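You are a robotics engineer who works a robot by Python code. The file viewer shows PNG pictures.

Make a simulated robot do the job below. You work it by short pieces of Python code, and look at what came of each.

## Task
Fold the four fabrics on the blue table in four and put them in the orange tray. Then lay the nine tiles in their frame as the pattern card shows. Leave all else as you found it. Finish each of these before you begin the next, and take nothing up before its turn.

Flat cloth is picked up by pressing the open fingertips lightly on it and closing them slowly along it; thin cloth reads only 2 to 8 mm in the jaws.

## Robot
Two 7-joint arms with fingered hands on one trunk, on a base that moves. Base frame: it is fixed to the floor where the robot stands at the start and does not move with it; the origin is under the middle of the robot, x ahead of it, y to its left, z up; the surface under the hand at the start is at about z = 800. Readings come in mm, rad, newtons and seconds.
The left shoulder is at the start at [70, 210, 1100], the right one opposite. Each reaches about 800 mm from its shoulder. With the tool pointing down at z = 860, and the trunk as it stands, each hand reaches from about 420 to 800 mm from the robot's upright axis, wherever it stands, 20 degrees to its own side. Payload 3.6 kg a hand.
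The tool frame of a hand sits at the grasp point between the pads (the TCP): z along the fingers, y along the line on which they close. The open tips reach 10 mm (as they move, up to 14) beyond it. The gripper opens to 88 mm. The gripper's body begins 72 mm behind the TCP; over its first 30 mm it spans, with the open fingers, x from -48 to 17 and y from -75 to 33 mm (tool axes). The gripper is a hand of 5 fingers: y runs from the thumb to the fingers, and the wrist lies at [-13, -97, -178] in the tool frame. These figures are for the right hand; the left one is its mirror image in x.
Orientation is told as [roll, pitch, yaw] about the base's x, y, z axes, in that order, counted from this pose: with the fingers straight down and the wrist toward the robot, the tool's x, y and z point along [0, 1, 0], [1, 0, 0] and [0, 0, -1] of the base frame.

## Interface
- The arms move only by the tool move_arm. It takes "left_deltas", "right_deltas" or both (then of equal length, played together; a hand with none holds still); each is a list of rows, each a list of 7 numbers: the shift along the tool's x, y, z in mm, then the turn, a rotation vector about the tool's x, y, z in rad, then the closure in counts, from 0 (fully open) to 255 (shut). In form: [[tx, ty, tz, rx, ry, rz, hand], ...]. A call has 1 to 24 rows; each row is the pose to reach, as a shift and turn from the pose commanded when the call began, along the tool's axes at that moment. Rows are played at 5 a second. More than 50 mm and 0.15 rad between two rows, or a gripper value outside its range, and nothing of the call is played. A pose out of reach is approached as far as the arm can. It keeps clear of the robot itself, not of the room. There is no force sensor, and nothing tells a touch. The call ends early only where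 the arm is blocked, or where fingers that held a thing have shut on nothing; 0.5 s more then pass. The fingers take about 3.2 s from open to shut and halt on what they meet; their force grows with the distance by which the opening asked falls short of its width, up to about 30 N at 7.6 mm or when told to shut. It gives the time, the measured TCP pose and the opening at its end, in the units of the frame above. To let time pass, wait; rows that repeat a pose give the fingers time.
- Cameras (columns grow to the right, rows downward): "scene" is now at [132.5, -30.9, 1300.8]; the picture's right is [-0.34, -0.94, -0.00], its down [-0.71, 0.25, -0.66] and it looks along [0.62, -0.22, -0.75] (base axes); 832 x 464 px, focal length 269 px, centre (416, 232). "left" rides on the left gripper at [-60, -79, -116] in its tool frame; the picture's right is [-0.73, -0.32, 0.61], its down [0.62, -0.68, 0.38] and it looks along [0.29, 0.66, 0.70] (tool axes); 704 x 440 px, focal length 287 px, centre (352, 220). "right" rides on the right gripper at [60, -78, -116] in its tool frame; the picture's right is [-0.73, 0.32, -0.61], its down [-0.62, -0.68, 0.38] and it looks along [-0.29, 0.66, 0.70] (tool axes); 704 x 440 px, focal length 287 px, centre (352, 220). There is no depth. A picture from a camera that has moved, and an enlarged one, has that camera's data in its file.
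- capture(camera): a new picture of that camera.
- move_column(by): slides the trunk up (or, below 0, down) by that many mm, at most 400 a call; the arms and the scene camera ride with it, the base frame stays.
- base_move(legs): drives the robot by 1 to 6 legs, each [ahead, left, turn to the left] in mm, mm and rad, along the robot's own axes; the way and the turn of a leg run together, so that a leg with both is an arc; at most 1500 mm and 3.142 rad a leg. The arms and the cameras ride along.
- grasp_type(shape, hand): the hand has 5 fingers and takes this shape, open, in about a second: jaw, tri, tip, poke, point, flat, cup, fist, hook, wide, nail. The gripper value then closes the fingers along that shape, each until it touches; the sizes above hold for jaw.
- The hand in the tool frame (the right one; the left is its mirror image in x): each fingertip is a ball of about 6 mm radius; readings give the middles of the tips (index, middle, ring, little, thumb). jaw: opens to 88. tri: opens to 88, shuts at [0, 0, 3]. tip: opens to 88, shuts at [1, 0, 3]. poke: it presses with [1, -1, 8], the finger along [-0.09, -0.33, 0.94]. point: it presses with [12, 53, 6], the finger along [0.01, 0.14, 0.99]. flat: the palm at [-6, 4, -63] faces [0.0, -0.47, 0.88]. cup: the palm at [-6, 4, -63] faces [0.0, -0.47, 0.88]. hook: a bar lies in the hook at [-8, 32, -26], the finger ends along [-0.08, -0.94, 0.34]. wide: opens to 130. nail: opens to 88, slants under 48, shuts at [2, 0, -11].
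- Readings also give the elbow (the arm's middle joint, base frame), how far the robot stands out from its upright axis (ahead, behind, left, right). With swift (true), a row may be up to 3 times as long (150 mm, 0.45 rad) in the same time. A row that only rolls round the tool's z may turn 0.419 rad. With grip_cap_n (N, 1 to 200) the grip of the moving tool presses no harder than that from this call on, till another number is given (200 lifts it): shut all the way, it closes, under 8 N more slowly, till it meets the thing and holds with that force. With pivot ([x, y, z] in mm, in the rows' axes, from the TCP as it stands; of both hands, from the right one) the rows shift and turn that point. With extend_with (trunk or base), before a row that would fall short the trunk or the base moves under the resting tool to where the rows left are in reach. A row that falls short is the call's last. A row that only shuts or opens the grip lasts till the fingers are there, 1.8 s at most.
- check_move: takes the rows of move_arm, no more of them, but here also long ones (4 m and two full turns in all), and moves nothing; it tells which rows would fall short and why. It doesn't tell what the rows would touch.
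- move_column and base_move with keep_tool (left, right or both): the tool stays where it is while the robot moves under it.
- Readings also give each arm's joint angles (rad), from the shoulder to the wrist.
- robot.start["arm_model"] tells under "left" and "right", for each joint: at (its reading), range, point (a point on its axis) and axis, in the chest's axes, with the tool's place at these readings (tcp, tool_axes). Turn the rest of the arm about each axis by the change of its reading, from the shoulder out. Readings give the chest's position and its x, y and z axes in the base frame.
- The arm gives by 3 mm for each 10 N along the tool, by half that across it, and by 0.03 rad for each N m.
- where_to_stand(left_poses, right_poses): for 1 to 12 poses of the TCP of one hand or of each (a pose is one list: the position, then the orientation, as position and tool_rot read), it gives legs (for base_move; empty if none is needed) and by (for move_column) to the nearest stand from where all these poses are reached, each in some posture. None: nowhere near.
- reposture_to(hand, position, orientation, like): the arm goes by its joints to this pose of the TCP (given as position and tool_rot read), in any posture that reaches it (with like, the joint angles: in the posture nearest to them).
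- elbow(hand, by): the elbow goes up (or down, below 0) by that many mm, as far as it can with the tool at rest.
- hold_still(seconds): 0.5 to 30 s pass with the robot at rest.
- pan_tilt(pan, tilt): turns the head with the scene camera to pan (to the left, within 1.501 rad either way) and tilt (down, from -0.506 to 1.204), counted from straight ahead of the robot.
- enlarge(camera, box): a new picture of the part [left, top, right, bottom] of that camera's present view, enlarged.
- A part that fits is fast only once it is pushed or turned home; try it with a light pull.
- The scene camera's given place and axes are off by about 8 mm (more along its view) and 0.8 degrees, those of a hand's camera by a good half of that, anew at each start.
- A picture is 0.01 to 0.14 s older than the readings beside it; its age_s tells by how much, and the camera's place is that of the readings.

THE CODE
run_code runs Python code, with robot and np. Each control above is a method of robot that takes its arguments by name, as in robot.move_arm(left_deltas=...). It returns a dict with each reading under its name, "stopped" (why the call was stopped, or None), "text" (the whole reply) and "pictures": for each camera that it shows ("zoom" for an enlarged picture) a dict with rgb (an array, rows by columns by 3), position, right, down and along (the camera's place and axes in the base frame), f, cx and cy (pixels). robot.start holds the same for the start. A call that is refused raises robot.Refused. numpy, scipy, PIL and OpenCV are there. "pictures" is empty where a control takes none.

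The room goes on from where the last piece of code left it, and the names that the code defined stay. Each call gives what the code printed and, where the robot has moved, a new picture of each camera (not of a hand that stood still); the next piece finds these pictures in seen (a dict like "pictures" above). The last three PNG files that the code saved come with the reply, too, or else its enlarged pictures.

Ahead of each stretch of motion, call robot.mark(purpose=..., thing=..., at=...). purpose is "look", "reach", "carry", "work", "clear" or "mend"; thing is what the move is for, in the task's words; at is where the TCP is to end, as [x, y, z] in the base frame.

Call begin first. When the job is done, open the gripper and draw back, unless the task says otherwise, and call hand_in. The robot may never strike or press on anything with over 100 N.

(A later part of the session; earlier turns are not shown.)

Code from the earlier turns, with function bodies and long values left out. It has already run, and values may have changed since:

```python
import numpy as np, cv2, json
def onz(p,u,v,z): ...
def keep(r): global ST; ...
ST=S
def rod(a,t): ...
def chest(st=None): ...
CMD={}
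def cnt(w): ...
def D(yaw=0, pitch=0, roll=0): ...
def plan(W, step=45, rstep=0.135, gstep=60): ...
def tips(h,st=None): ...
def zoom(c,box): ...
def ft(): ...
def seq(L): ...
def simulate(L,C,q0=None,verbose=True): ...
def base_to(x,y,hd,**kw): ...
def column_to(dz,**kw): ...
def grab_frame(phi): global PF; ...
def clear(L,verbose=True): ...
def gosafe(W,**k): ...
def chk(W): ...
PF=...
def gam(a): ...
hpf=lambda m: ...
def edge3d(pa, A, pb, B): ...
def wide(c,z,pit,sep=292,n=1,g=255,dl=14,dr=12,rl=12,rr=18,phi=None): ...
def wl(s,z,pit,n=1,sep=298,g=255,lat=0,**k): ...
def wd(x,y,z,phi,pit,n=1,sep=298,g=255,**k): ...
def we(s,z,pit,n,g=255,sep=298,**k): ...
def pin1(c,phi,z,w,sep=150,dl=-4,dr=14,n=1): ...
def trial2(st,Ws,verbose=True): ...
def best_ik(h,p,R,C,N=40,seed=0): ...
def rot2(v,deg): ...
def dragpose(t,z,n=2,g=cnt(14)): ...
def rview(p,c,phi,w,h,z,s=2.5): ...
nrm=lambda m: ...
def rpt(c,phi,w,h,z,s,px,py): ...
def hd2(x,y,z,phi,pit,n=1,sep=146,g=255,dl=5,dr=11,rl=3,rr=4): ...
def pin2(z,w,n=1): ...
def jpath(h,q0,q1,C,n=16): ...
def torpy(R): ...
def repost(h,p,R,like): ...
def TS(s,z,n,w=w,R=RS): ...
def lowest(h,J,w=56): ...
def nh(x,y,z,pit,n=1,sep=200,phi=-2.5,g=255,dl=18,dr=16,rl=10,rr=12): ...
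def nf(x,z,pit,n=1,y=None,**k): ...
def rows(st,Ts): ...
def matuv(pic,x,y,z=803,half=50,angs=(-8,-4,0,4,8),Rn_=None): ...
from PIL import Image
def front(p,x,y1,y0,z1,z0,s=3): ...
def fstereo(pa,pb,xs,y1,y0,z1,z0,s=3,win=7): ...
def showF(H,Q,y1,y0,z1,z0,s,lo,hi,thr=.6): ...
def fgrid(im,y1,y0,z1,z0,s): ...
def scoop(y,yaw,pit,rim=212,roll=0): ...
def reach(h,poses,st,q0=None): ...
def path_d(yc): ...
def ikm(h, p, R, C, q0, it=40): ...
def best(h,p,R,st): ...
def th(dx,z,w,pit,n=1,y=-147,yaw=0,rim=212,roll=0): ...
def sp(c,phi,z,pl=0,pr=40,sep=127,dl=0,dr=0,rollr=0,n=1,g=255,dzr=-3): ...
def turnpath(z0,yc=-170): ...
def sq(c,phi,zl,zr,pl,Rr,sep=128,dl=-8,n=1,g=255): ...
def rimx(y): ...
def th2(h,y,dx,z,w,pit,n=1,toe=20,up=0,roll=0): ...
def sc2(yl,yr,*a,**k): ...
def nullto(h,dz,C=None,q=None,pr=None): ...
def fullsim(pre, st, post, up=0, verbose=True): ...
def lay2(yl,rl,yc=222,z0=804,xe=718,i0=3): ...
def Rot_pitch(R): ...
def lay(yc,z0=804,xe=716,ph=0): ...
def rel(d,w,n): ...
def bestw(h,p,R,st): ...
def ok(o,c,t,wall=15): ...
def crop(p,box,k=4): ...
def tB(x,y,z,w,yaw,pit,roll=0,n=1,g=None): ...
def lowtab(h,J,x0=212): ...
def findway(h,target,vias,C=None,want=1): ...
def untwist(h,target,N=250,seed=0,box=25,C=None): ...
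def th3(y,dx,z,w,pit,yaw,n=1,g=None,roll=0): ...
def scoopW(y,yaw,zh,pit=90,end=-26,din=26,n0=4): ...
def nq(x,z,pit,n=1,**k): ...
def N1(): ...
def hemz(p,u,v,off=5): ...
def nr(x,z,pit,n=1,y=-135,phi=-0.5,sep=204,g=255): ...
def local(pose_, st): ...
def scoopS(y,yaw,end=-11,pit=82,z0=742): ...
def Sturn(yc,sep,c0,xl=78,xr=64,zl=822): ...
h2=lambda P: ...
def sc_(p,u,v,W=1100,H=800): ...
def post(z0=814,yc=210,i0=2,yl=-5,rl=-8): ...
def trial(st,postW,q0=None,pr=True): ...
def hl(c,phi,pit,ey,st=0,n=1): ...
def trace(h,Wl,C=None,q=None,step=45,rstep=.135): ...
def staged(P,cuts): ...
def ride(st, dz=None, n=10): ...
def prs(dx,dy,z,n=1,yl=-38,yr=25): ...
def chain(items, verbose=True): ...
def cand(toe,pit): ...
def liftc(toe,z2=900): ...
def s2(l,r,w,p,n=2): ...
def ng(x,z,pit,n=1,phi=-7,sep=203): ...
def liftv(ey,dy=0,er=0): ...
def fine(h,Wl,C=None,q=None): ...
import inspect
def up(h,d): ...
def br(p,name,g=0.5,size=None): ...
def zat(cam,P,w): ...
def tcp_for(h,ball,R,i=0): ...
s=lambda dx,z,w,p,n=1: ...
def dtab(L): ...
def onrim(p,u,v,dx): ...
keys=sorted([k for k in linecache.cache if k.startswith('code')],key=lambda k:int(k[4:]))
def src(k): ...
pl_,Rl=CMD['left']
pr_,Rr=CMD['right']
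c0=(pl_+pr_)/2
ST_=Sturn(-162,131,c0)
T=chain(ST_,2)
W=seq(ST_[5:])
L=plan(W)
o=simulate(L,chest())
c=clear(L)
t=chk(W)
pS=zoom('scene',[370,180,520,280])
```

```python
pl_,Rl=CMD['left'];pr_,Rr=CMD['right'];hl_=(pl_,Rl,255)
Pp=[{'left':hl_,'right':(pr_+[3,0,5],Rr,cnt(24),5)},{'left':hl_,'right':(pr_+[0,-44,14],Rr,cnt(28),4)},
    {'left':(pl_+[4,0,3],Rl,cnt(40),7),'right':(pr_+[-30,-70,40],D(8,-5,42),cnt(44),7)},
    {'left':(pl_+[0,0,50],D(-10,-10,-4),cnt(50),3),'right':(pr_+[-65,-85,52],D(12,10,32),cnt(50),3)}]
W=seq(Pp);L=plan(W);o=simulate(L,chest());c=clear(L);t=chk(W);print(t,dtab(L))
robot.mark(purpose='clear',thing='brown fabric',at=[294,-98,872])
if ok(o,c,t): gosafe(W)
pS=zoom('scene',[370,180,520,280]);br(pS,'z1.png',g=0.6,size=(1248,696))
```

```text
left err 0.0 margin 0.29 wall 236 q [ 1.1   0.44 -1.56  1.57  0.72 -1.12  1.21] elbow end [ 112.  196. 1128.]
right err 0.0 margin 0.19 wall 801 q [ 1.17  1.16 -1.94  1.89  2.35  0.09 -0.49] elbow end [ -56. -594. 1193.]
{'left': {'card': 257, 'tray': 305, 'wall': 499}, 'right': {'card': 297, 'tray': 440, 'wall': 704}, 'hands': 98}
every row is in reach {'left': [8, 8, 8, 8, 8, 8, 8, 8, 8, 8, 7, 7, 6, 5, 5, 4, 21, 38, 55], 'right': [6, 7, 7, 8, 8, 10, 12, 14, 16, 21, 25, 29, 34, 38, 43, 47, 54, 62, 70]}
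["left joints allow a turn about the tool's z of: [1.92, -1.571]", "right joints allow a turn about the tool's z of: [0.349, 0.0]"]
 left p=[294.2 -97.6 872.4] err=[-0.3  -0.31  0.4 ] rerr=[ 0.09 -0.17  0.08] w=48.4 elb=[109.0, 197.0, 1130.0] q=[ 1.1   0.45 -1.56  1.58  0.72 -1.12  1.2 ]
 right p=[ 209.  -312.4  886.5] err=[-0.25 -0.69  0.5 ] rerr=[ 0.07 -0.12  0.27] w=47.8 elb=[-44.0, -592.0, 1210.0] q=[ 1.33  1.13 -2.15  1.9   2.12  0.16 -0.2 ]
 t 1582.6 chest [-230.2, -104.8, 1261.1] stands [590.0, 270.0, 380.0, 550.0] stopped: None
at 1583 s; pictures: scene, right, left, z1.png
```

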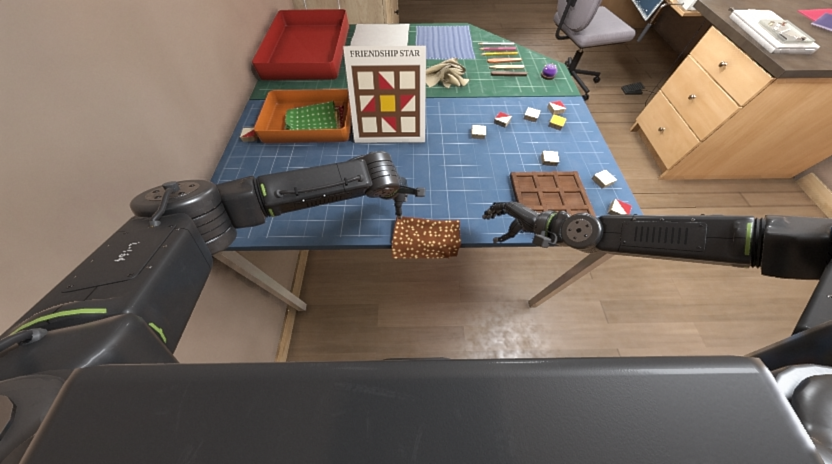

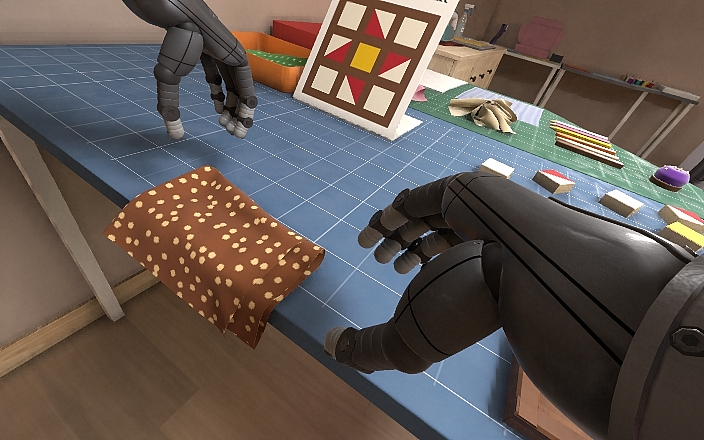

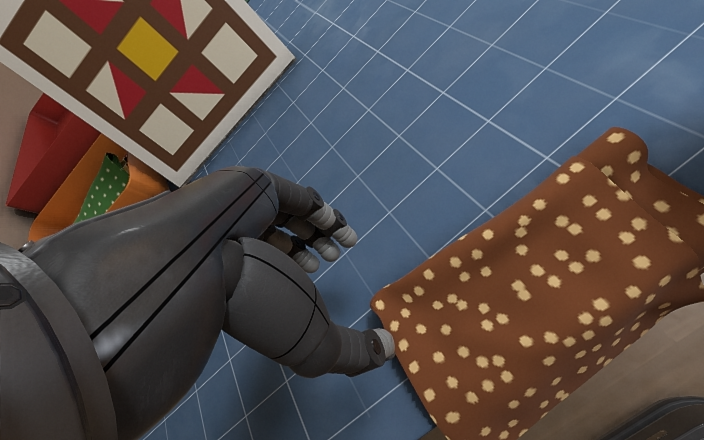

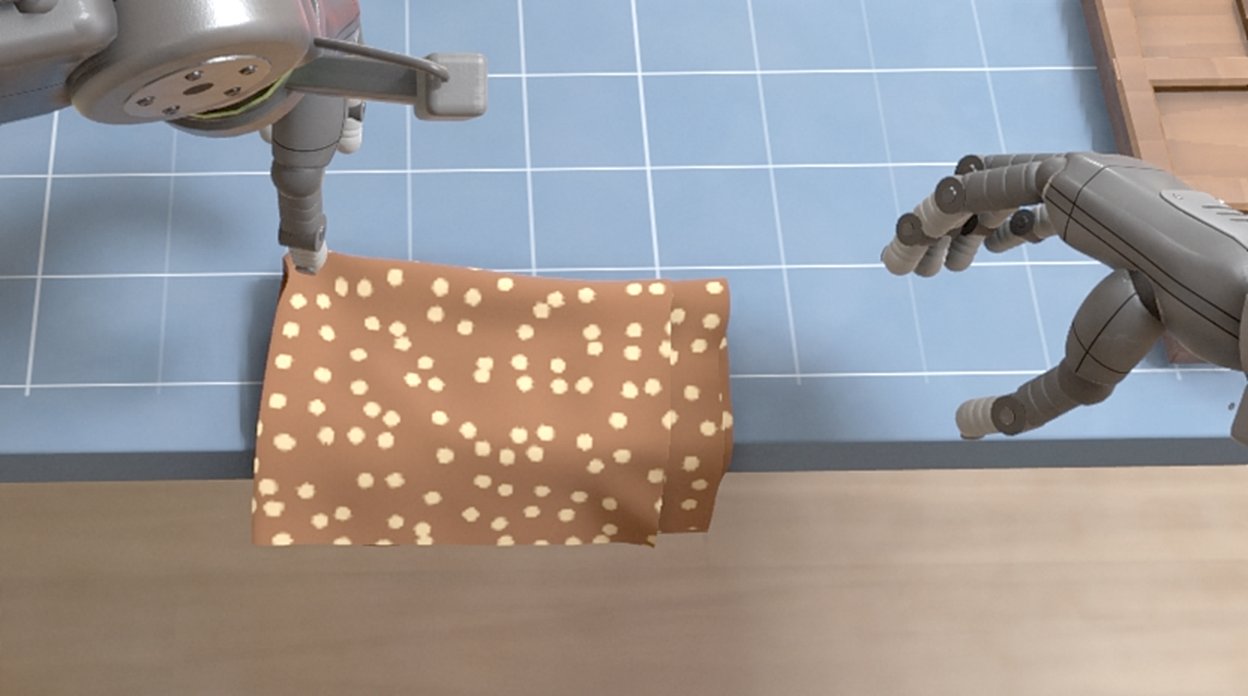

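```python
print([onz(pS,u/1.5,v/1.5,806).round() for u,v in [(257,450),(732,440),(665,440),(290,258),(728,282)]])
yl,yr=-102,-207
S0=sc2(yl,yr,-72,738,74,85,up=108);g=cnt(60)
Wa=[{'left':([245,-76,900],D(-45,15,-20),g),'right':([185,-299,892],D(14,32,22),g)},
    {'left':([185,-80,903],D(-45,55,-20),g),'right':([165,-264,892],D(16,60,10),g)},S0]
W=seq(Wa);L=plan(W);o=simulate(L,chest());c=clear(L);t=chk(W);print(t,dtab(L))
for h in L: print(h,trace(h,W[h])[:,4:6].round(2).T)
```

```text
[array([219., -66., 806.]), array([ 211., -249.,  806.]), array([ 213., -223.,  806.]), array([306., -81., 806.]), array([ 283., -258.,  806.])]
left err 0.0 margin 0.31 wall 117 q [-0.18  0.28 -0.81  1.45  0.51  1.11 -0.47] elbow end [-183.  171.  962.]
right err 0.0 margin 0.03 wall 709 q [ 0.11  0.6  -1.29  1.51  0.99  1.38 -0.65] elbow end [-144. -469.  995.]
{'left': {'card': 287, 'tray': 321, 'wall': 337}, 'right': {'card': 394, 'tray': 540, 'wall': 665}, 'hands': 36}
every row is in reach {'left': [60, 65, 71, 76, 78, 80, 77, 75, 74, 74, 75, 77, 77, 76, 76, 76, 76, 77, 77], 'right': [74, 76, 77, 77, 78, 79, 78, 77, 77, 76, 76, 75, 75, 75, 76, 76, 76, 77, 77]}
left [[ 0.7   0.69  0.7   0.75  0.85  1.04  0.85  0.72  0.64  0.6   0.57  0.54  0.59  0.61  0.61  0.6   0.57  0.54  0.51]
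 [-1.   -0.86 -0.72 -0.56 -0.38 -0.17 -0.11 -0.03  0.07  0.19  0.33  0.48  0.5   0.55  0.63  0.73  0.84  0.97  1.11]]
right [[2.05 2.01 1.96 1.89 1.84 1.77 1.71 1.64 1.54 1.38 1.2  0.99]
 [0.28 0.41 0.54 0.66 0.84 1.02 1.18 1.32 1.38 1.38 1.38 1.38]]
at 1583 s; pictures: scene
```

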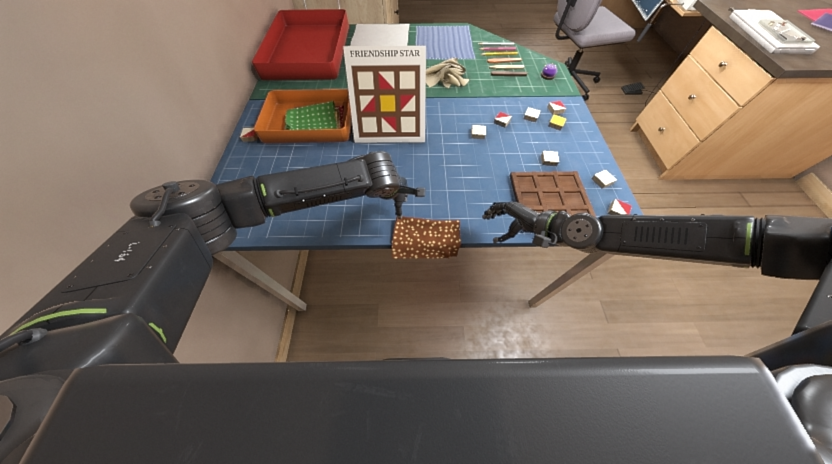

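```python
yl,yr=-96,-201
S0=sc2(yl,yr,-72,738,74,85,up=108);g=cnt(60)
Wa=[{'left':([245,-72,900],D(-45,15,-20),g),'right':([185,-295,892],D(14,32,22),g)},
    {'left':([185,-75,903],D(-45,55,-20),g),'right':([165,-258,892],D(16,60,10),g)},S0]
W=seq(Wa);L=plan(W);o=simulate(L,chest());c=clear(L);t=chk(W);print(t)
robot.mark(purpose='reach',thing='brown fabric, all four layers',at=[145,-150,780])
if ok(o,c,t) and all(o[h]['q'][5]>0 for h in o) and gosafe(W):
    if ST['right_joint angles'][5]>1.25: r=keep(robot.elbow(hand='right',by=-60));print(r['right_joint angles'])
    column_to(55);print(tips('left')[4],tips('right')[4])
    PL=zoom('left',[320,170,600,345]);PR=zoom('right',[125,185,405,360])
    Image.fromarray(np.vstack([fgrid(gam(front(p,195,-40,-280,830,720,4)),-40,-280,830,720,4) for p in (PL,PR)])).save('c.png')
```

```text
left err 0.0 margin 0.29 wall 114 q [-0.16  0.32 -0.86  1.46  0.57  1.13 -0.5 ] elbow end [-175.  181.  964.]
right err 0.0 margin 0.03 wall 703 q [ 0.12  0.59 -1.31  1.5   0.99  1.38 -0.66] elbow end [-142. -466.  994.]
{'left': {'card': 287, 'tray': 321, 'wall': 332}, 'right': {'card': 394, 'tray': 540, 'wall': 659}, 'hands': 36}
every row is in reach
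["left joints allow a turn about the tool's z of: [4.363, -3.142]", "right joints allow a turn about the tool's z of: [3.142, -4.538]"]
 left p=[145.  -96.4 889.9] err=[-0.34 -0.1   0.8 ] rerr=[0.08 0.15 0.18] w=73.2 elb=[-168.0, 188.0, 965.0] q=[-0.13  0.35 -0.92  1.46  0.63  1.15 -0.54]
 right p=[ 139.7 -201.1  889.8] err=[-0.46 -0.32  0.7 ] rerr=[ 0.09 -0.1   0.02] w=72.3 elb=[-134.0, -470.0, 996.0] q=[ 0.16  0.6  -1.37  1.51  1.04  1.41 -0.69]
 t 1587.0 chest [-232.4, -104.2, 1260.8] stands [400.0, 270.0, 370.0, 430.0] stopped: None
[-0.29, 0.339, -0.62, 1.518, 0.387, 1.073, -0.295]
chest [-232.8, -103.9, 1154.5] None
[143.04 -95.42 741.6 ] [ 137.2  -201.3   741.61]
at 1590 s; pictures: scene, right, left, c.png
```

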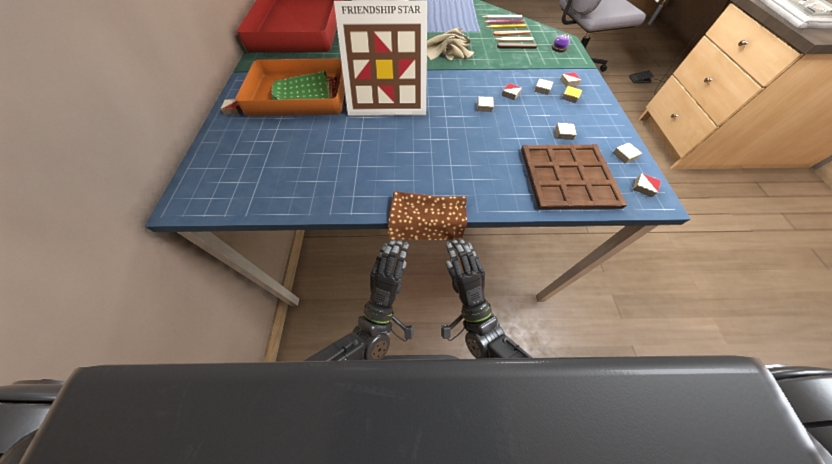

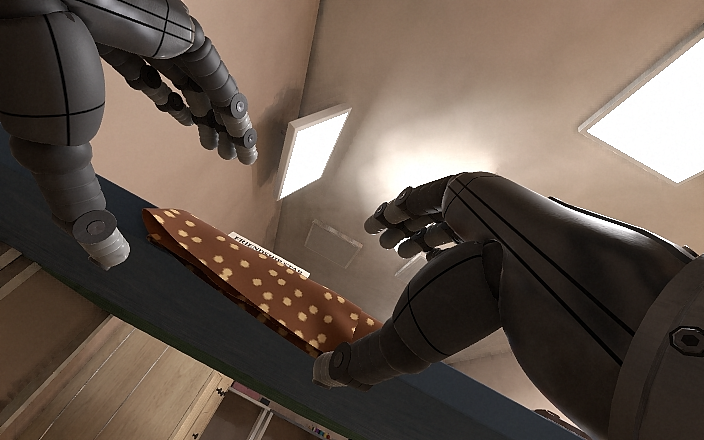

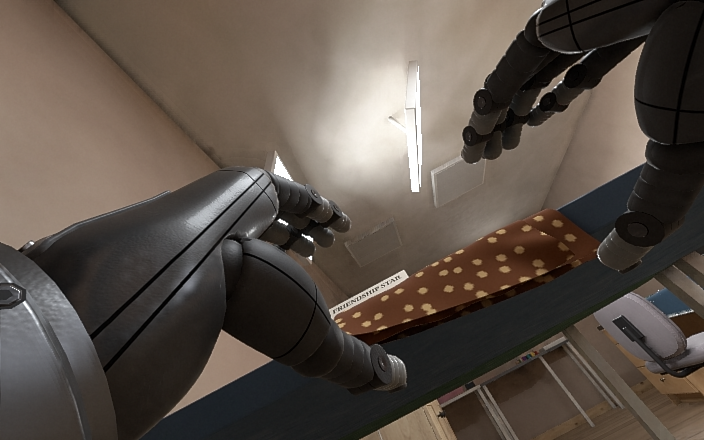

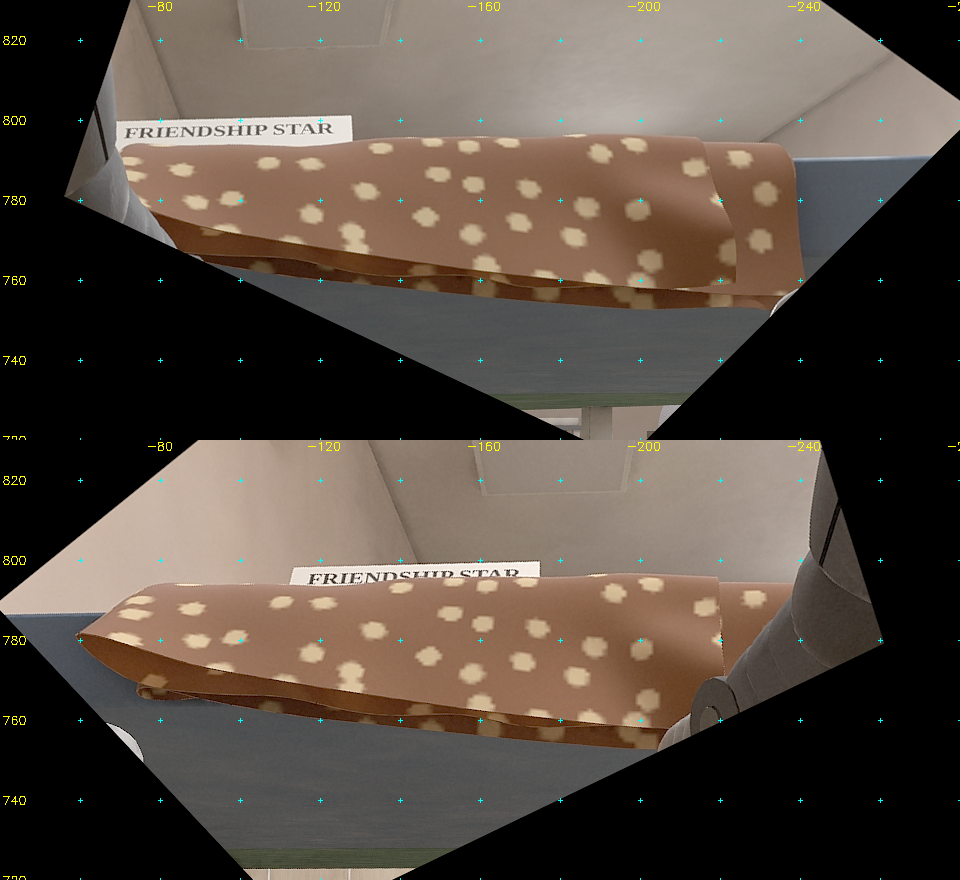

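```python
s=lambda dx,z,w,p,n=2:sc2(yl,yr,dx,z,w,p,n)
S=[s(-30,733,84,86),s(14,733,84,86,3),s(13,748,74,83),s(6,763,62,81),s(-6,768,56,80),s(-10,780,46,80),s(-11,793,34,78),s(-12,800,18,76,3),s(-12,804,0,74,5)]
W=seq(S);L=plan(W);o=simulate(L,chest());c=clear(L);t=chk(W);print(t,dtab(L))
if ok(o,c,t): gosafe(W,grip_cap_n=18)
ft()
pS=zoom('scene',[365,175,495,258]);br(pS,'z1.png',g=0.6,size=(1248,696))
pR=zoom('right',[100,140,420,380]);br(pR,'z2.png',g=0.55,size=(1056,660))
pL=zoom('left',[284,140,604,380]);br(pL,'z3.png',g=0.55,size=(1056,660))
```

```text
left err 0.0 margin 0.27 wall 243 q [-0.11  0.37 -0.78  1.68  0.82  0.74 -0.67] elbow end [-161.  197.  861.]
right err 0.0 margin 0.33 wall 700 q [-0.26  0.34 -0.53  1.72  0.5   0.64 -0.35] elbow end [-230. -402.  864.]
{'left': {'card': 363, 'tray': 407, 'wall': 450}, 'right': {'card': 367, 'tray': 474, 'wall': 656}, 'hands': 35}
every row is in reach {'left': [39, 26, 22, 22, 20, 24, 17, 9, 2, -1, 0, 0, 2, 3, 3, 4, 4, 4, 4, 4, 4, 5, 5], 'right': [40, 26, 22, 22, 21, 24, 17, 9, 2, -1, 0, 0, 2, 3, 3, 4, 4, 4, 4, 4, 4, 5, 5]}
["left joints allow a turn about the tool's z of: [3.316, -1.396]", "right joints allow a turn about the tool's z of: [0.873, -3.665]"]
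 left p=[203.3 -95.4 809.8] err=[-0.21  0.12 -0.79] rerr=[-0.08 -0.09  0.02] w=0.0 elb=[-162.0, 197.0, 862.0] q=[-0.12  0.38 -0.78  1.68  0.81  0.74 -0.66]
 right p=[ 198.8 -200.5  810.1] err=[ 0.54  0.86 -0.49] rerr=[-0.08  0.08  0.06] w=0.0 elb=[-230.0, -400.0, 864.0] q=[-0.26  0.33 -0.52  1.72  0.47  0.64 -0.34]
 t 1595.3 chest [-232.5, -103.8, 1155.0] stands [450.0, 270.0, 380.0, 370.0] stopped: None
left [[-5.5, 4.0, 4.1], [9.7, 3.4, 4.0], [23.1, 0.0, 0.8], [35.7, -0.4, -10.0], [0.6, -10.2, 2.6]] z [812.5 812.  809.6 812.2 799.3]
right [[5.6, 3.6, 3.9], [-10.9, 3.4, 4.3], [-23.1, -1.0, 1.1], [-35.8, 0.7, -9.4], [0.1, -10.3, 4.2]] z [812.5 812.2 808.8 813.3 799. ]
at 1597 s; pictures: scene, right, left, z1.png, z2.png, z3.png
```

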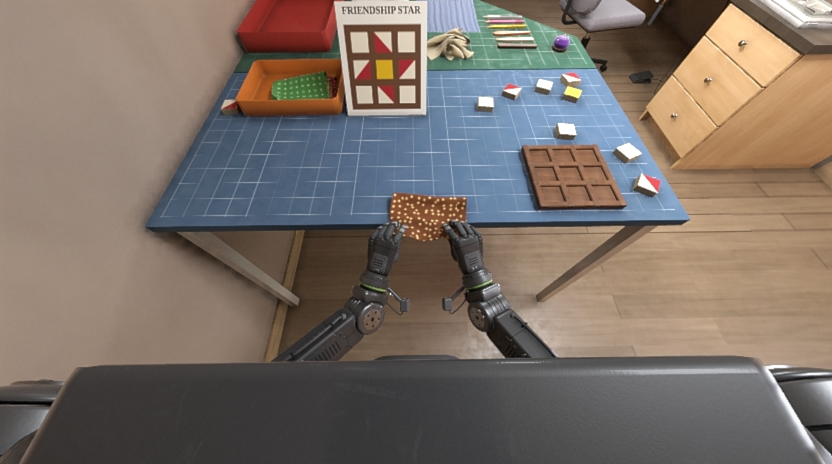

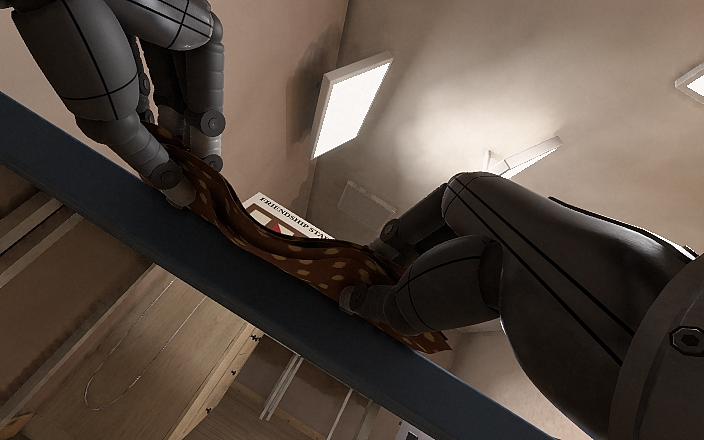

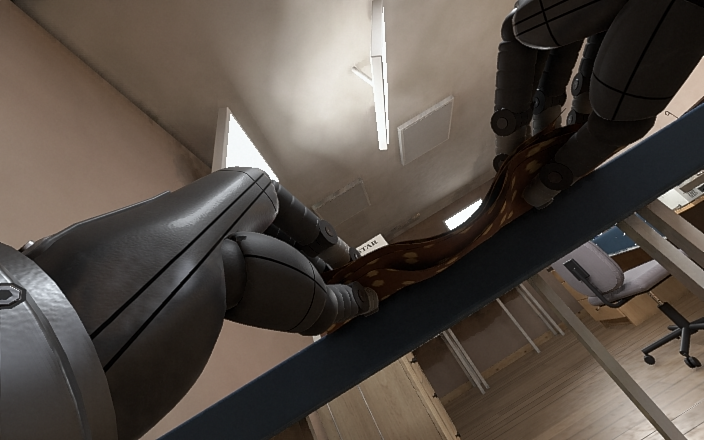

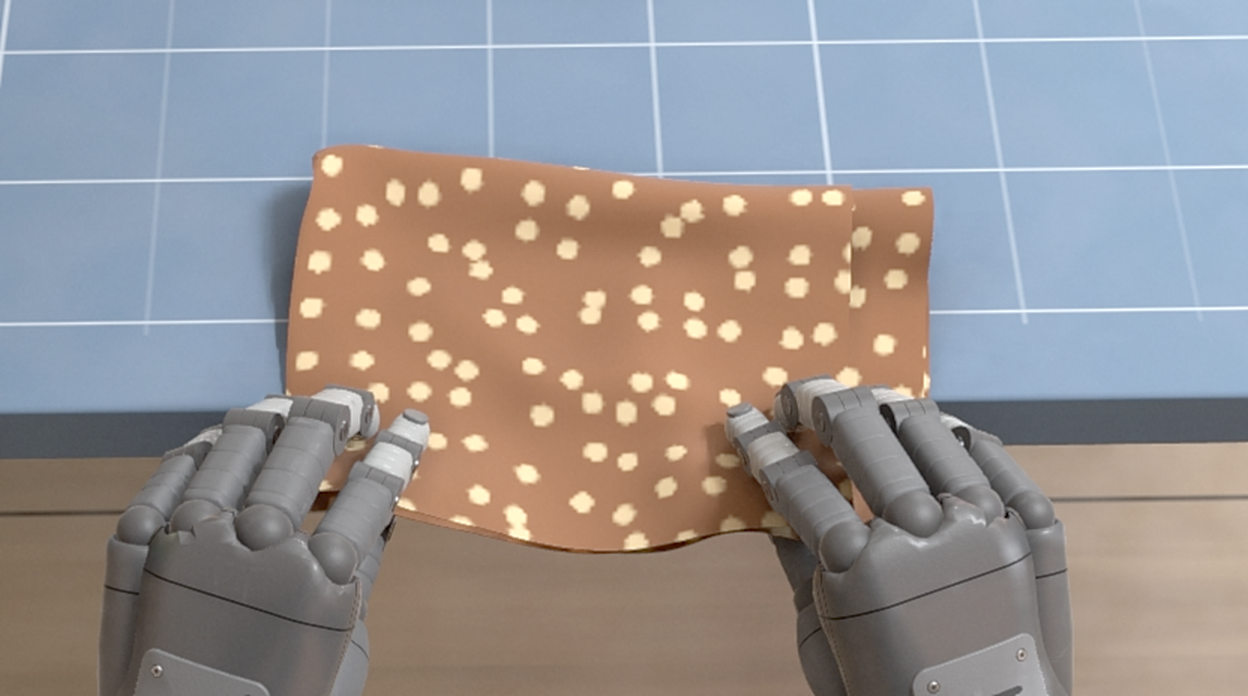

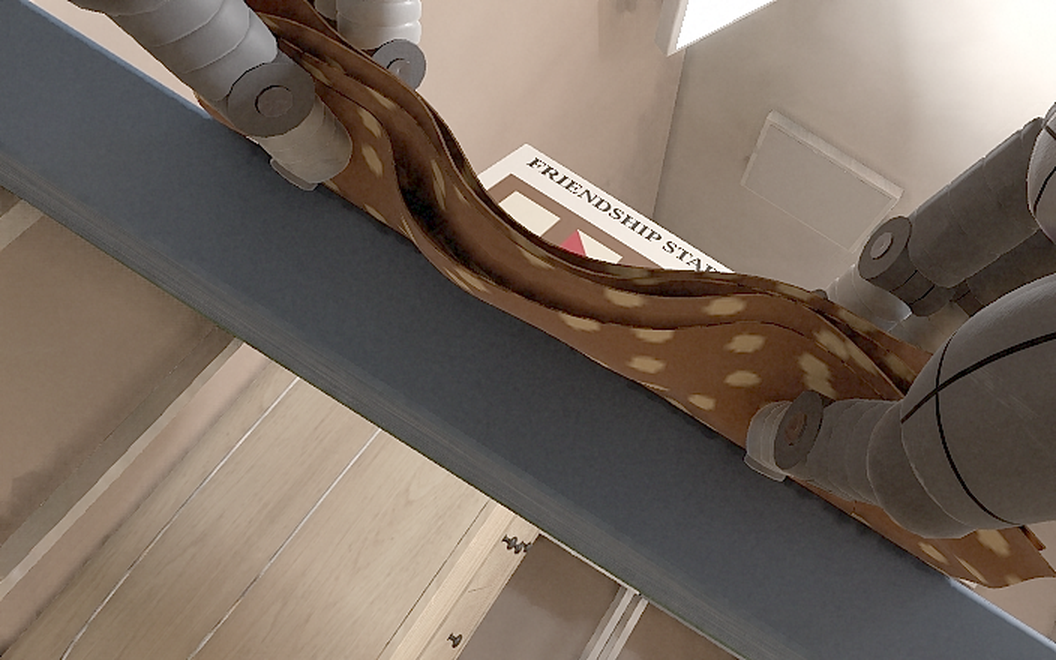

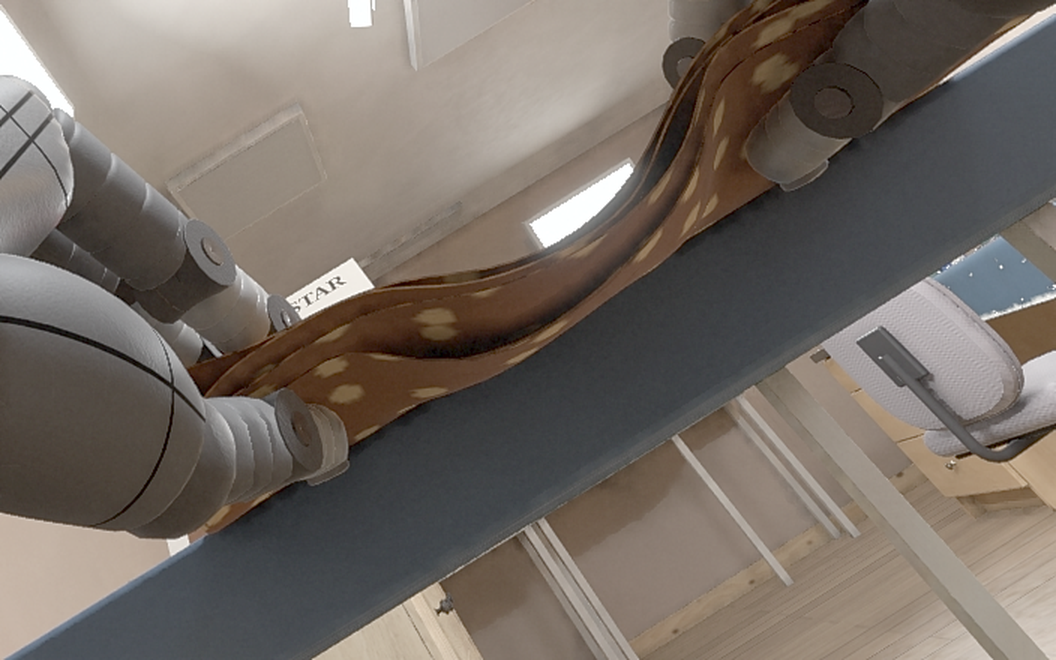

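```python
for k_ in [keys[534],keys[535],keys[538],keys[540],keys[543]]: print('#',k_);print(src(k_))
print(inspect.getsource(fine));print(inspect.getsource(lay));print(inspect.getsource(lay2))
c0=grab_frame(-2);print(c0)
for ey in (0,-15,-34,-45):
    Pl=liftv(ey,0,12)
    for h in ('left','right'):
        T=fine(h,[p_[h] for p_ in Pl]);print(ey,h,T[-1,:7].round(2),'min|q6|',np.abs(T[:,5]).min().round(2),'q5max',T[:,4].max().round(2))
```

```text
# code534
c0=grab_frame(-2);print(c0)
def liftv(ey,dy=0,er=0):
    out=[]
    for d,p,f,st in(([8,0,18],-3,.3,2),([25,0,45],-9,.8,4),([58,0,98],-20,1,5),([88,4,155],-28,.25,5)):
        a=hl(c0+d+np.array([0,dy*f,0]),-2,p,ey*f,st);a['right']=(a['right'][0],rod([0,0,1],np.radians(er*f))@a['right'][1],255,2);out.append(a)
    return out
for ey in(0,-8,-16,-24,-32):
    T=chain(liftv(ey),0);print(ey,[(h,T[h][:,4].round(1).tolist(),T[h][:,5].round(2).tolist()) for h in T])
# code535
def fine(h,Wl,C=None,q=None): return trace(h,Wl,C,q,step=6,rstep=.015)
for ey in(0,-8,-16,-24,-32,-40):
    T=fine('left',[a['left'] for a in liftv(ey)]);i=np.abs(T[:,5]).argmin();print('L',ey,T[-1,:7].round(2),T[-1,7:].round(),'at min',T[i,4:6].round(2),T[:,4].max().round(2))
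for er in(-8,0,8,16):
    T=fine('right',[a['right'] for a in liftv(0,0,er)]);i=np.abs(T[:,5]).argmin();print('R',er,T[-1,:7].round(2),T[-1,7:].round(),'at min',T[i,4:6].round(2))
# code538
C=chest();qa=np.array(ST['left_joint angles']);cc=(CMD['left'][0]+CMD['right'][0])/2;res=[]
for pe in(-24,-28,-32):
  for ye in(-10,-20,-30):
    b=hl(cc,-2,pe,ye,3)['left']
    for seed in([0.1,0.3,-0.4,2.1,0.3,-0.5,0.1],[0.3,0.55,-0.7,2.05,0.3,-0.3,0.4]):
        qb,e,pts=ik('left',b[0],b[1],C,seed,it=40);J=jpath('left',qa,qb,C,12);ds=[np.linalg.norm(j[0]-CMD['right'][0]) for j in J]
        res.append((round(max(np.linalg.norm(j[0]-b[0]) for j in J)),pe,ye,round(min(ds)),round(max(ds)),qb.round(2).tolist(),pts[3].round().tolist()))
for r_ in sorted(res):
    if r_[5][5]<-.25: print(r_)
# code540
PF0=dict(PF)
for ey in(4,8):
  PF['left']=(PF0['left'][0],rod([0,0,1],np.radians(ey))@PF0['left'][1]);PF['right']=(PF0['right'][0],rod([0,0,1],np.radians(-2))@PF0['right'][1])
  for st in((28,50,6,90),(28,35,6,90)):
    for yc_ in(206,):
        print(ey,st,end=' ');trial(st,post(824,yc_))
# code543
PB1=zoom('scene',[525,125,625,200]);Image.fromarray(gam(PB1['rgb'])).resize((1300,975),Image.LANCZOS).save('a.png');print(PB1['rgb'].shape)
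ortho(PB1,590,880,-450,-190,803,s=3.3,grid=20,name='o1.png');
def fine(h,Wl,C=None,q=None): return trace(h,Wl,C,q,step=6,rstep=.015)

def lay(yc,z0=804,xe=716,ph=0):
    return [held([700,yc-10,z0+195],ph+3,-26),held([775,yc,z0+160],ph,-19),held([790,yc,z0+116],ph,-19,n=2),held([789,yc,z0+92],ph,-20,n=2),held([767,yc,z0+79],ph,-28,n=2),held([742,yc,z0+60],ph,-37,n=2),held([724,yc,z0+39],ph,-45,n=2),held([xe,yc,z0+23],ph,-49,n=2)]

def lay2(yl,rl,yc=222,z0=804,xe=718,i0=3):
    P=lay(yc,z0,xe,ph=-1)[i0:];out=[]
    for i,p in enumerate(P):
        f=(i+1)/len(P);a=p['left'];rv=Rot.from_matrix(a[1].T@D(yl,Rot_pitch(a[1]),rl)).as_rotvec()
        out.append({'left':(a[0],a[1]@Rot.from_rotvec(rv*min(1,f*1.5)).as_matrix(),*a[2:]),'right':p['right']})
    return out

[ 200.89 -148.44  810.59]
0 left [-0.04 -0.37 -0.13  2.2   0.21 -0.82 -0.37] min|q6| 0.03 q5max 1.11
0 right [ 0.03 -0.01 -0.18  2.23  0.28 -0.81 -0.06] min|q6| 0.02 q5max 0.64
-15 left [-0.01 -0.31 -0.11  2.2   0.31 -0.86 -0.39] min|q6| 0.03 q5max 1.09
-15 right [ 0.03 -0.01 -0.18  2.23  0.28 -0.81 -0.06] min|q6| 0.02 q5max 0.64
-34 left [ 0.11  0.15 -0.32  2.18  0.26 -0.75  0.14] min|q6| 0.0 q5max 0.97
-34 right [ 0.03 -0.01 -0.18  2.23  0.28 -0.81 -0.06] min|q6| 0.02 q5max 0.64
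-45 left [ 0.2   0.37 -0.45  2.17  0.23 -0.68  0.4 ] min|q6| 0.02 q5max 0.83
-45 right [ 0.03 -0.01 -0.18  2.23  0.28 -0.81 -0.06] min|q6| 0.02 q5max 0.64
at 1597 s; pictures: none, as the robot has not moved
```

```python
for dz in (0,-8,-15,-25):
    q,e=nullto('left',dz) if dz else (np.array(ST['left_joint angles']),np.array(ST['left_elbow']))
    print(dz,q.round(2),e.round())
    for ey in (-20,-34,-45):
        T=fine('left',[p_['left'] for p_ in liftv(ey,0,12)],None,q);i=np.abs(T[:,5]).argmin();print('   ',ey,T[-1,:7].round(2),'elbow y min',T[:,8].min().round(),'at crossing',T[i,4:6].round(2),T[i,7:10].round())
```

```text
0 [-0.12  0.38 -0.78  1.68  0.81  0.74 -0.66] [-162.  197.  862.]
    -20 [ 0.02 -0.19 -0.16  2.19  0.3  -0.84 -0.25] elbow y min 40.0 at crossing [ 1.08 -0.01] [-133.  225.  872.]
    -34 [ 0.11  0.15 -0.32  2.18  0.26 -0.75  0.14] elbow y min 137.0 at crossing [ 0.97 -0.  ] [-35. 299. 947.]
    -45 [ 0.2   0.37 -0.45  2.17  0.23 -0.68  0.4 ] elbow y min 199.0 at crossing [ 0.74 -0.02] [-14. 308. 970.]
-8 [-0.28  0.15 -0.48  1.68  0.26  0.59 -0.27] [-210.  142.  854.]
    -20 [ 0.09  0.1  -0.33  2.19  0.15 -0.76  0.18] elbow y min 122.0 at crossing [ 0.43 -0.  ] [-132.  226.  873.]
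    -34 [ 0.2   0.36 -0.48  2.18  0.11 -0.71  0.49] elbow y min 144.0 at crossing [ 0.49 -0.  ] [-34. 299. 948.]
    -45 [ 0.32  0.55 -0.63  2.17  0.05 -0.65  0.75] elbow y min 144.0 at crossing [0.34 0.01] [-11. 310. 975.]
-15 [-0.28  0.15 -0.48  1.68  0.26  0.59 -0.27] [-210.  142.  854.]
    -20 [ 0.09  0.1  -0.33  2.19  0.15 -0.76  0.18] elbow y min 122.0 at crossing [ 0.43 -0.  ] [-132.  226.  873.]
    -34 [ 0.2   0.36 -0.48  2.18  0.11 -0.71  0.49] elbow y min 144.0 at crossing [ 0.49 -0.  ] [-34. 299. 948.]
    -45 [ 0.32  0.55 -0.63  2.17  0.05 -0.65  0.75] elbow y min 144.0 at crossing [0.34 0.01] [-11. 310. 975.]
-25 [-0.28  0.15 -0.48  1.68  0.26  0.59 -0.27] [-210.  142.  854.]
    -20 [ 0.09  0.1  -0.33  2.19  0.15 -0.76  0.18] elbow y min 122.0 at crossing [ 0.43 -0.  ] [-132.  226.  873.]
    -34 [ 0.2   0.36 -0.48  2.18  0.11 -0.71  0.49] elbow y min 144.0 at crossing [ 0.49 -0.  ] [-34. 299. 948.]
    -45 [ 0.32  0.55 -0.63  2.17  0.05 -0.65  0.75] elbow y min 144.0 at crossing [0.34 0.01] [-11. 310. 975.]
at 1597 s; pictures: none, as the robot has not moved
```

```python
robot.mark(purpose='carry',thing='brown fabric',at=[716,206,860])
r=keep(robot.elbow(hand='left',by=-12));print(r['left_joint angles'],r['left_elbow'],r['stopped'])
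Pl=liftv(-28,0,10)
T=fine('left',[p_['left'] for p_ in Pl]);print(T[-1].round(2),T[:,4].max())
W=seq(Pl);L=plan(W);o=simulate(L,chest());c=clear(L);t=chk(W);print(t,dtab(L))
if ok(o,c,t) and gosafe(seq(Pl[:3])) and ST['left_joint angles'][5]<0 and ST['right_joint angles'][5]<0:
    gosafe(seq(Pl[3:]));column_to(90)
```

```text
[-0.265, 0.188, -0.515, 1.684, 0.335, 0.607, -0.325] [-206.0, 149.0, 855.0] None
[  0.13   0.21  -0.38   2.19   0.16  -0.74   0.29 -84.06 154.83 858.77] 0.6073912188447672
left err 0.0 margin 0.33 wall 155 q [ 0.12  0.18 -0.36  2.19  0.18 -0.75  0.23] elbow end [-88. 145. 856.]
right err 0.0 margin 0.29 wall 710 q [ 0.02 -0.09 -0.14  2.23  0.29 -0.83 -0.15] elbow end [-138. -287.  851.]
{'left': {'card': 342, 'tray': 362, 'wall': 370}, 'right': {'card': 348, 'tray': 443, 'wall': 664}, 'hands': 60}
every row is in reach {'left': [7, 13, 26, 37, 65, 92, 112, 131, 150], 'right': [7, 14, 27, 38, 66, 93, 113, 132, 151]}
["left joints allow a turn about the tool's z of: [4.712, -0.873]", "right joints allow a turn about the tool's z of: [0.349, -4.712]"]
 left p=[261.4 -92.5 907.4] err=[-0.15  0.52 -0.93] rerr=[-0.17 -0.36 -0.27] w=0.0 elb=[-61.0, 283.0, 922.0] q=[ 0.26  0.71 -0.73  2.    0.59 -0.05  0.23]
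 right p=[ 256.8 -202.7  908.2] err=[ 0.58  1.16 -0.66] rerr=[ 0.05 -0.04 -0.17] w=0.0 elb=[-189.0, -390.0, 856.0] q=[-0.13  0.27 -0.26  2.13  0.6  -0.34 -0.24]
 t 1599.5 chest [-231.4, -103.5, 1154.7] stands [520.0, 270.0, 470.0, 350.0] stopped: None
["left joints allow a turn about the tool's z of: [1.047, -0.349]", "right joints allow a turn about the tool's z of: [0.175, -5.236]"]
 left p=[291.4 -88.1 963.7] err=[-0.11  0.92 -1.53] rerr=[-0.03 -0.5  -0.18] w=0.0 elb=[-88.0, 154.0, 859.0] q=[ 0.12  0.21 -0.37  2.2   0.18 -0.73  0.28]
 right p=[ 287.  -198.7  965.4] err=[ 0.73  1.16 -0.56] rerr=[-0.01  0.09  0.06] w=0.0 elb=[-135.0, -324.0, 850.0] q=[ 0.04  0.04 -0.22  2.23  0.22 -0.79  0.03]
 t 1600.7 chest [-231.4, -103.7, 1155.3] stands [540.0, 270.0, 330.0, 270.0] stopped: None
chest [-231.4, -103.7, 1190.0] None
at 1602 s; pictures: scene, right, left
```

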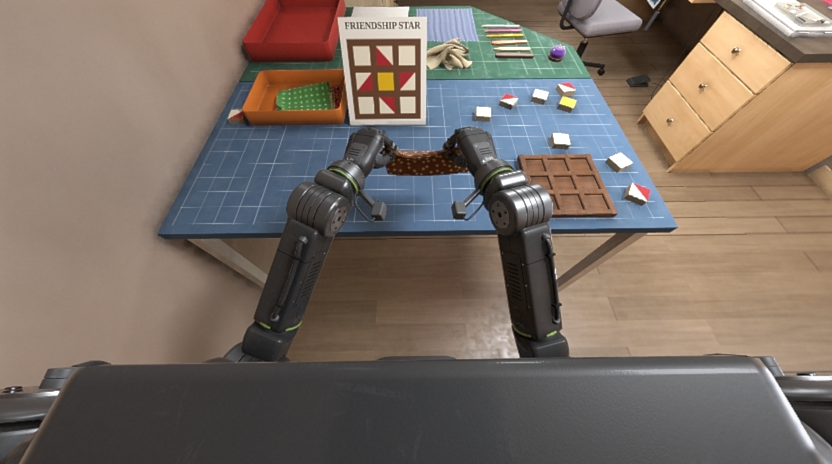

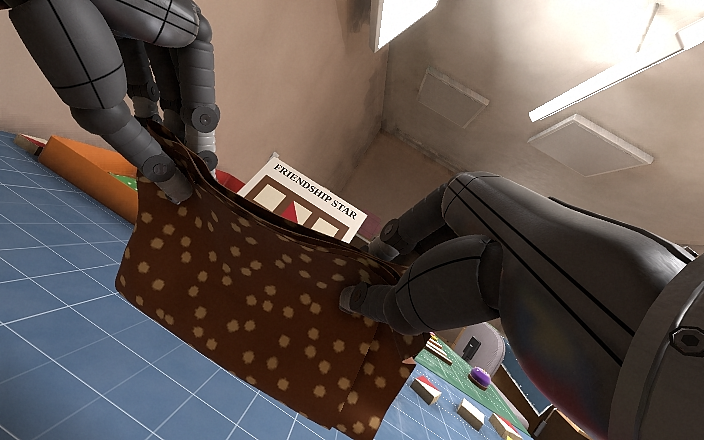

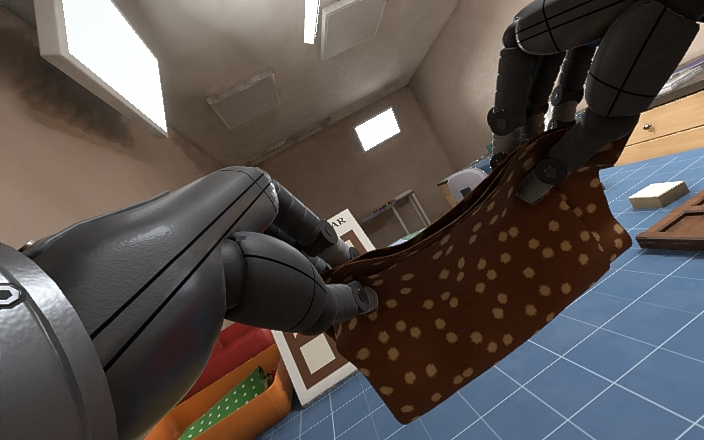

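```python
for h in PF: PF[h]=(PF[h][0]+[0,2.5*(1 if h=='left' else -1),0],PF[h][1])
PF0=dict(PF)
PF['left']=(PF0['left'][0],rod([0,0,1],np.radians(8))@PF0['left'][1]);PF['right']=(PF0['right'][0],rod([0,0,1],np.radians(-2))@PF0['right'][1])
for st in((28,46,6,90),(28,40,6,90),(28,46,6,100)):
    for yc_ in(206,214):
        print(st,yc_,end=' ');trial(st,post(834,yc_))
ride((28,46,6,90))
```

```text
(28, 46, 6, 90) 206 [('left', 0, 0.37, 'wall', 54, 'elbz', 898, [0.6, 0.3, -0.5, 1.2, 0.5, -0.6, 0.1]), ('right', 0, 0.03, 'wall', 333, 'elbz', 889, [0.6, -0.2, -0.4, 1.1, -0.3, -0.6, 0.7])] {'left': {'card': 168, 'tray': 33, 'wall': 105}, 'right': {'card': 23, 'tray': 33, 'wall': 289}, 'hands': 18}
(28, 46, 6, 90) 214 [('left', 0, 0.37, 'wall', 47, 'elbz', 898, [0.7, 0.3, -0.5, 1.2, 0.5, -0.6, 0.1]), ('right', 0, 0.03, 'wall', 325, 'elbz', 889, [0.6, -0.2, -0.4, 1.1, -0.3, -0.6, 0.7])] {'left': {'card': 175, 'tray': 33, 'wall': 97}, 'right': {'card': 29, 'tray': 34, 'wall': 281}, 'hands': 18}
(28, 40, 6, 90) 206 [('left', 0, 0.36, 'wall', 55, 'elbz', 898, [0.6, 0.3, -0.5, 1.2, 0.5, -0.6, 0.1]), ('right', 0, 0.03, 'wall', 333, 'elbz', 889, [0.6, -0.2, -0.4, 1.1, -0.3, -0.6, 0.7])] {'left': {'card': 168, 'tray': 33, 'wall': 105}, 'right': {'card': 23, 'tray': 33, 'wall': 289}, 'hands': 18}
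(28, 40, 6, 90) 214 [('left', 0, 0.36, 'wall', 48, 'elbz', 898, [0.7, 0.3, -0.5, 1.2, 0.6, -0.6, 0.1]), ('right', 0, 0.03, 'wall', 325, 'elbz', 889, [0.6, -0.2, -0.4, 1.0, -0.4, -0.6, 0.7])] {'left': {'card': 173, 'tray': 33, 'wall': 97}, 'right': {'card': 29, 'tray': 34, 'wall': 281}, 'hands': 18}
(28, 46, 6, 100) 206 [('left', 0, 0.37, 'wall', 54, 'elbz', 907, [0.6, 0.3, -0.5, 1.2, 0.5, -0.6, 0.1]), ('right', 0, 0.03, 'wall', 333, 'elbz', 898, [0.6, -0.2, -0.4, 1.1, -0.3, -0.6, 0.7])] {'left': {'card': 168, 'tray': 33, 'wall': 105}, 'right': {'card': 23, 'tray': 33, 'wall': 289}, 'hands': 18}
(28, 46, 6, 100) 214 [('left', 0, 0.37, 'wall', 47, 'elbz', 907, [0.7, 0.3, -0.5, 1.1, 0.6, -0.6, 0.1]), ('right', 0, 0.03, 'wall', 325, 'elbz', 898, [0.6, -0.2, -0.4, 1.0, -0.4, -0.6, 0.7])] {'left': {'card': 175, 'tray': 33, 'wall': 97}, 'right': {'card': 29, 'tray': 34, 'wall': 281}, 'hands': 18}
ride {'left': {'card': 174, 'tray': 152, 'wall': 207}, 'right': {'card': 129, 'tray': 154, 'wall': 436}, 'hands': 74} elbow-wall 108 [[549.0, 144.0, 999.0], [561.0, 34.0, 1000.0]]
at 1602 s; pictures: none, as the robot has not moved
```

```python
robot.mark(purpose='carry',thing='brown fabric',at=[716,212,857])
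base_to(28,46,6)
Pp=post(834,212)
W=seq(Pp);L=plan(W);o=simulate(L,chest());c=clear(L);t=chk(W);print(t)
if ok(o,c,t): staged(Pp,[3,6])
pS=zoom('scene',[310,80,440,190]);br(pS,'z1.png',g=0.7,size=(1248,696))
```

```text
base [20.2, 47.5, 0.113] stands [550.0, 270.0, 330.0, 270.0] None
left err 0.0 margin 0.38 wall 50 q [ 0.72  0.26 -0.52  1.08  0.56 -0.56  0.1 ] elbow end [271. 360. 979.]
right err 0.0 margin 0.03 wall 327 q [ 0.65 -0.18 -0.39  1.01 -0.3  -0.61  0.7 ] elbow end [306. -59. 967.]
{'left': {'card': 174, 'tray': 33, 'wall': 99}, 'right': {'card': 27, 'tray': 34, 'wall': 283}, 'hands': 18}
every row is in reach
["left joints allow a turn about the tool's z of: [1.047, -0.524]", "right joints allow a turn about the tool's z of: [0.524, -1.92]"]
3 [ 0.86  0.34 -0.68  1.04  0.58 -0.03  0.19] [292.0, 378.0, 1015.0] 48
["left joints allow a turn about the tool's z of: [0.0, -0.524]", "right joints allow a turn about the tool's z of: [0.873, -1.396]"]
6 [ 0.83  0.3  -0.71  0.93  0.6  -0.08  0.18] [290.0, 365.0, 1004.0] 61
at 1609 s; pictures: scene, right, left, z1.png
```

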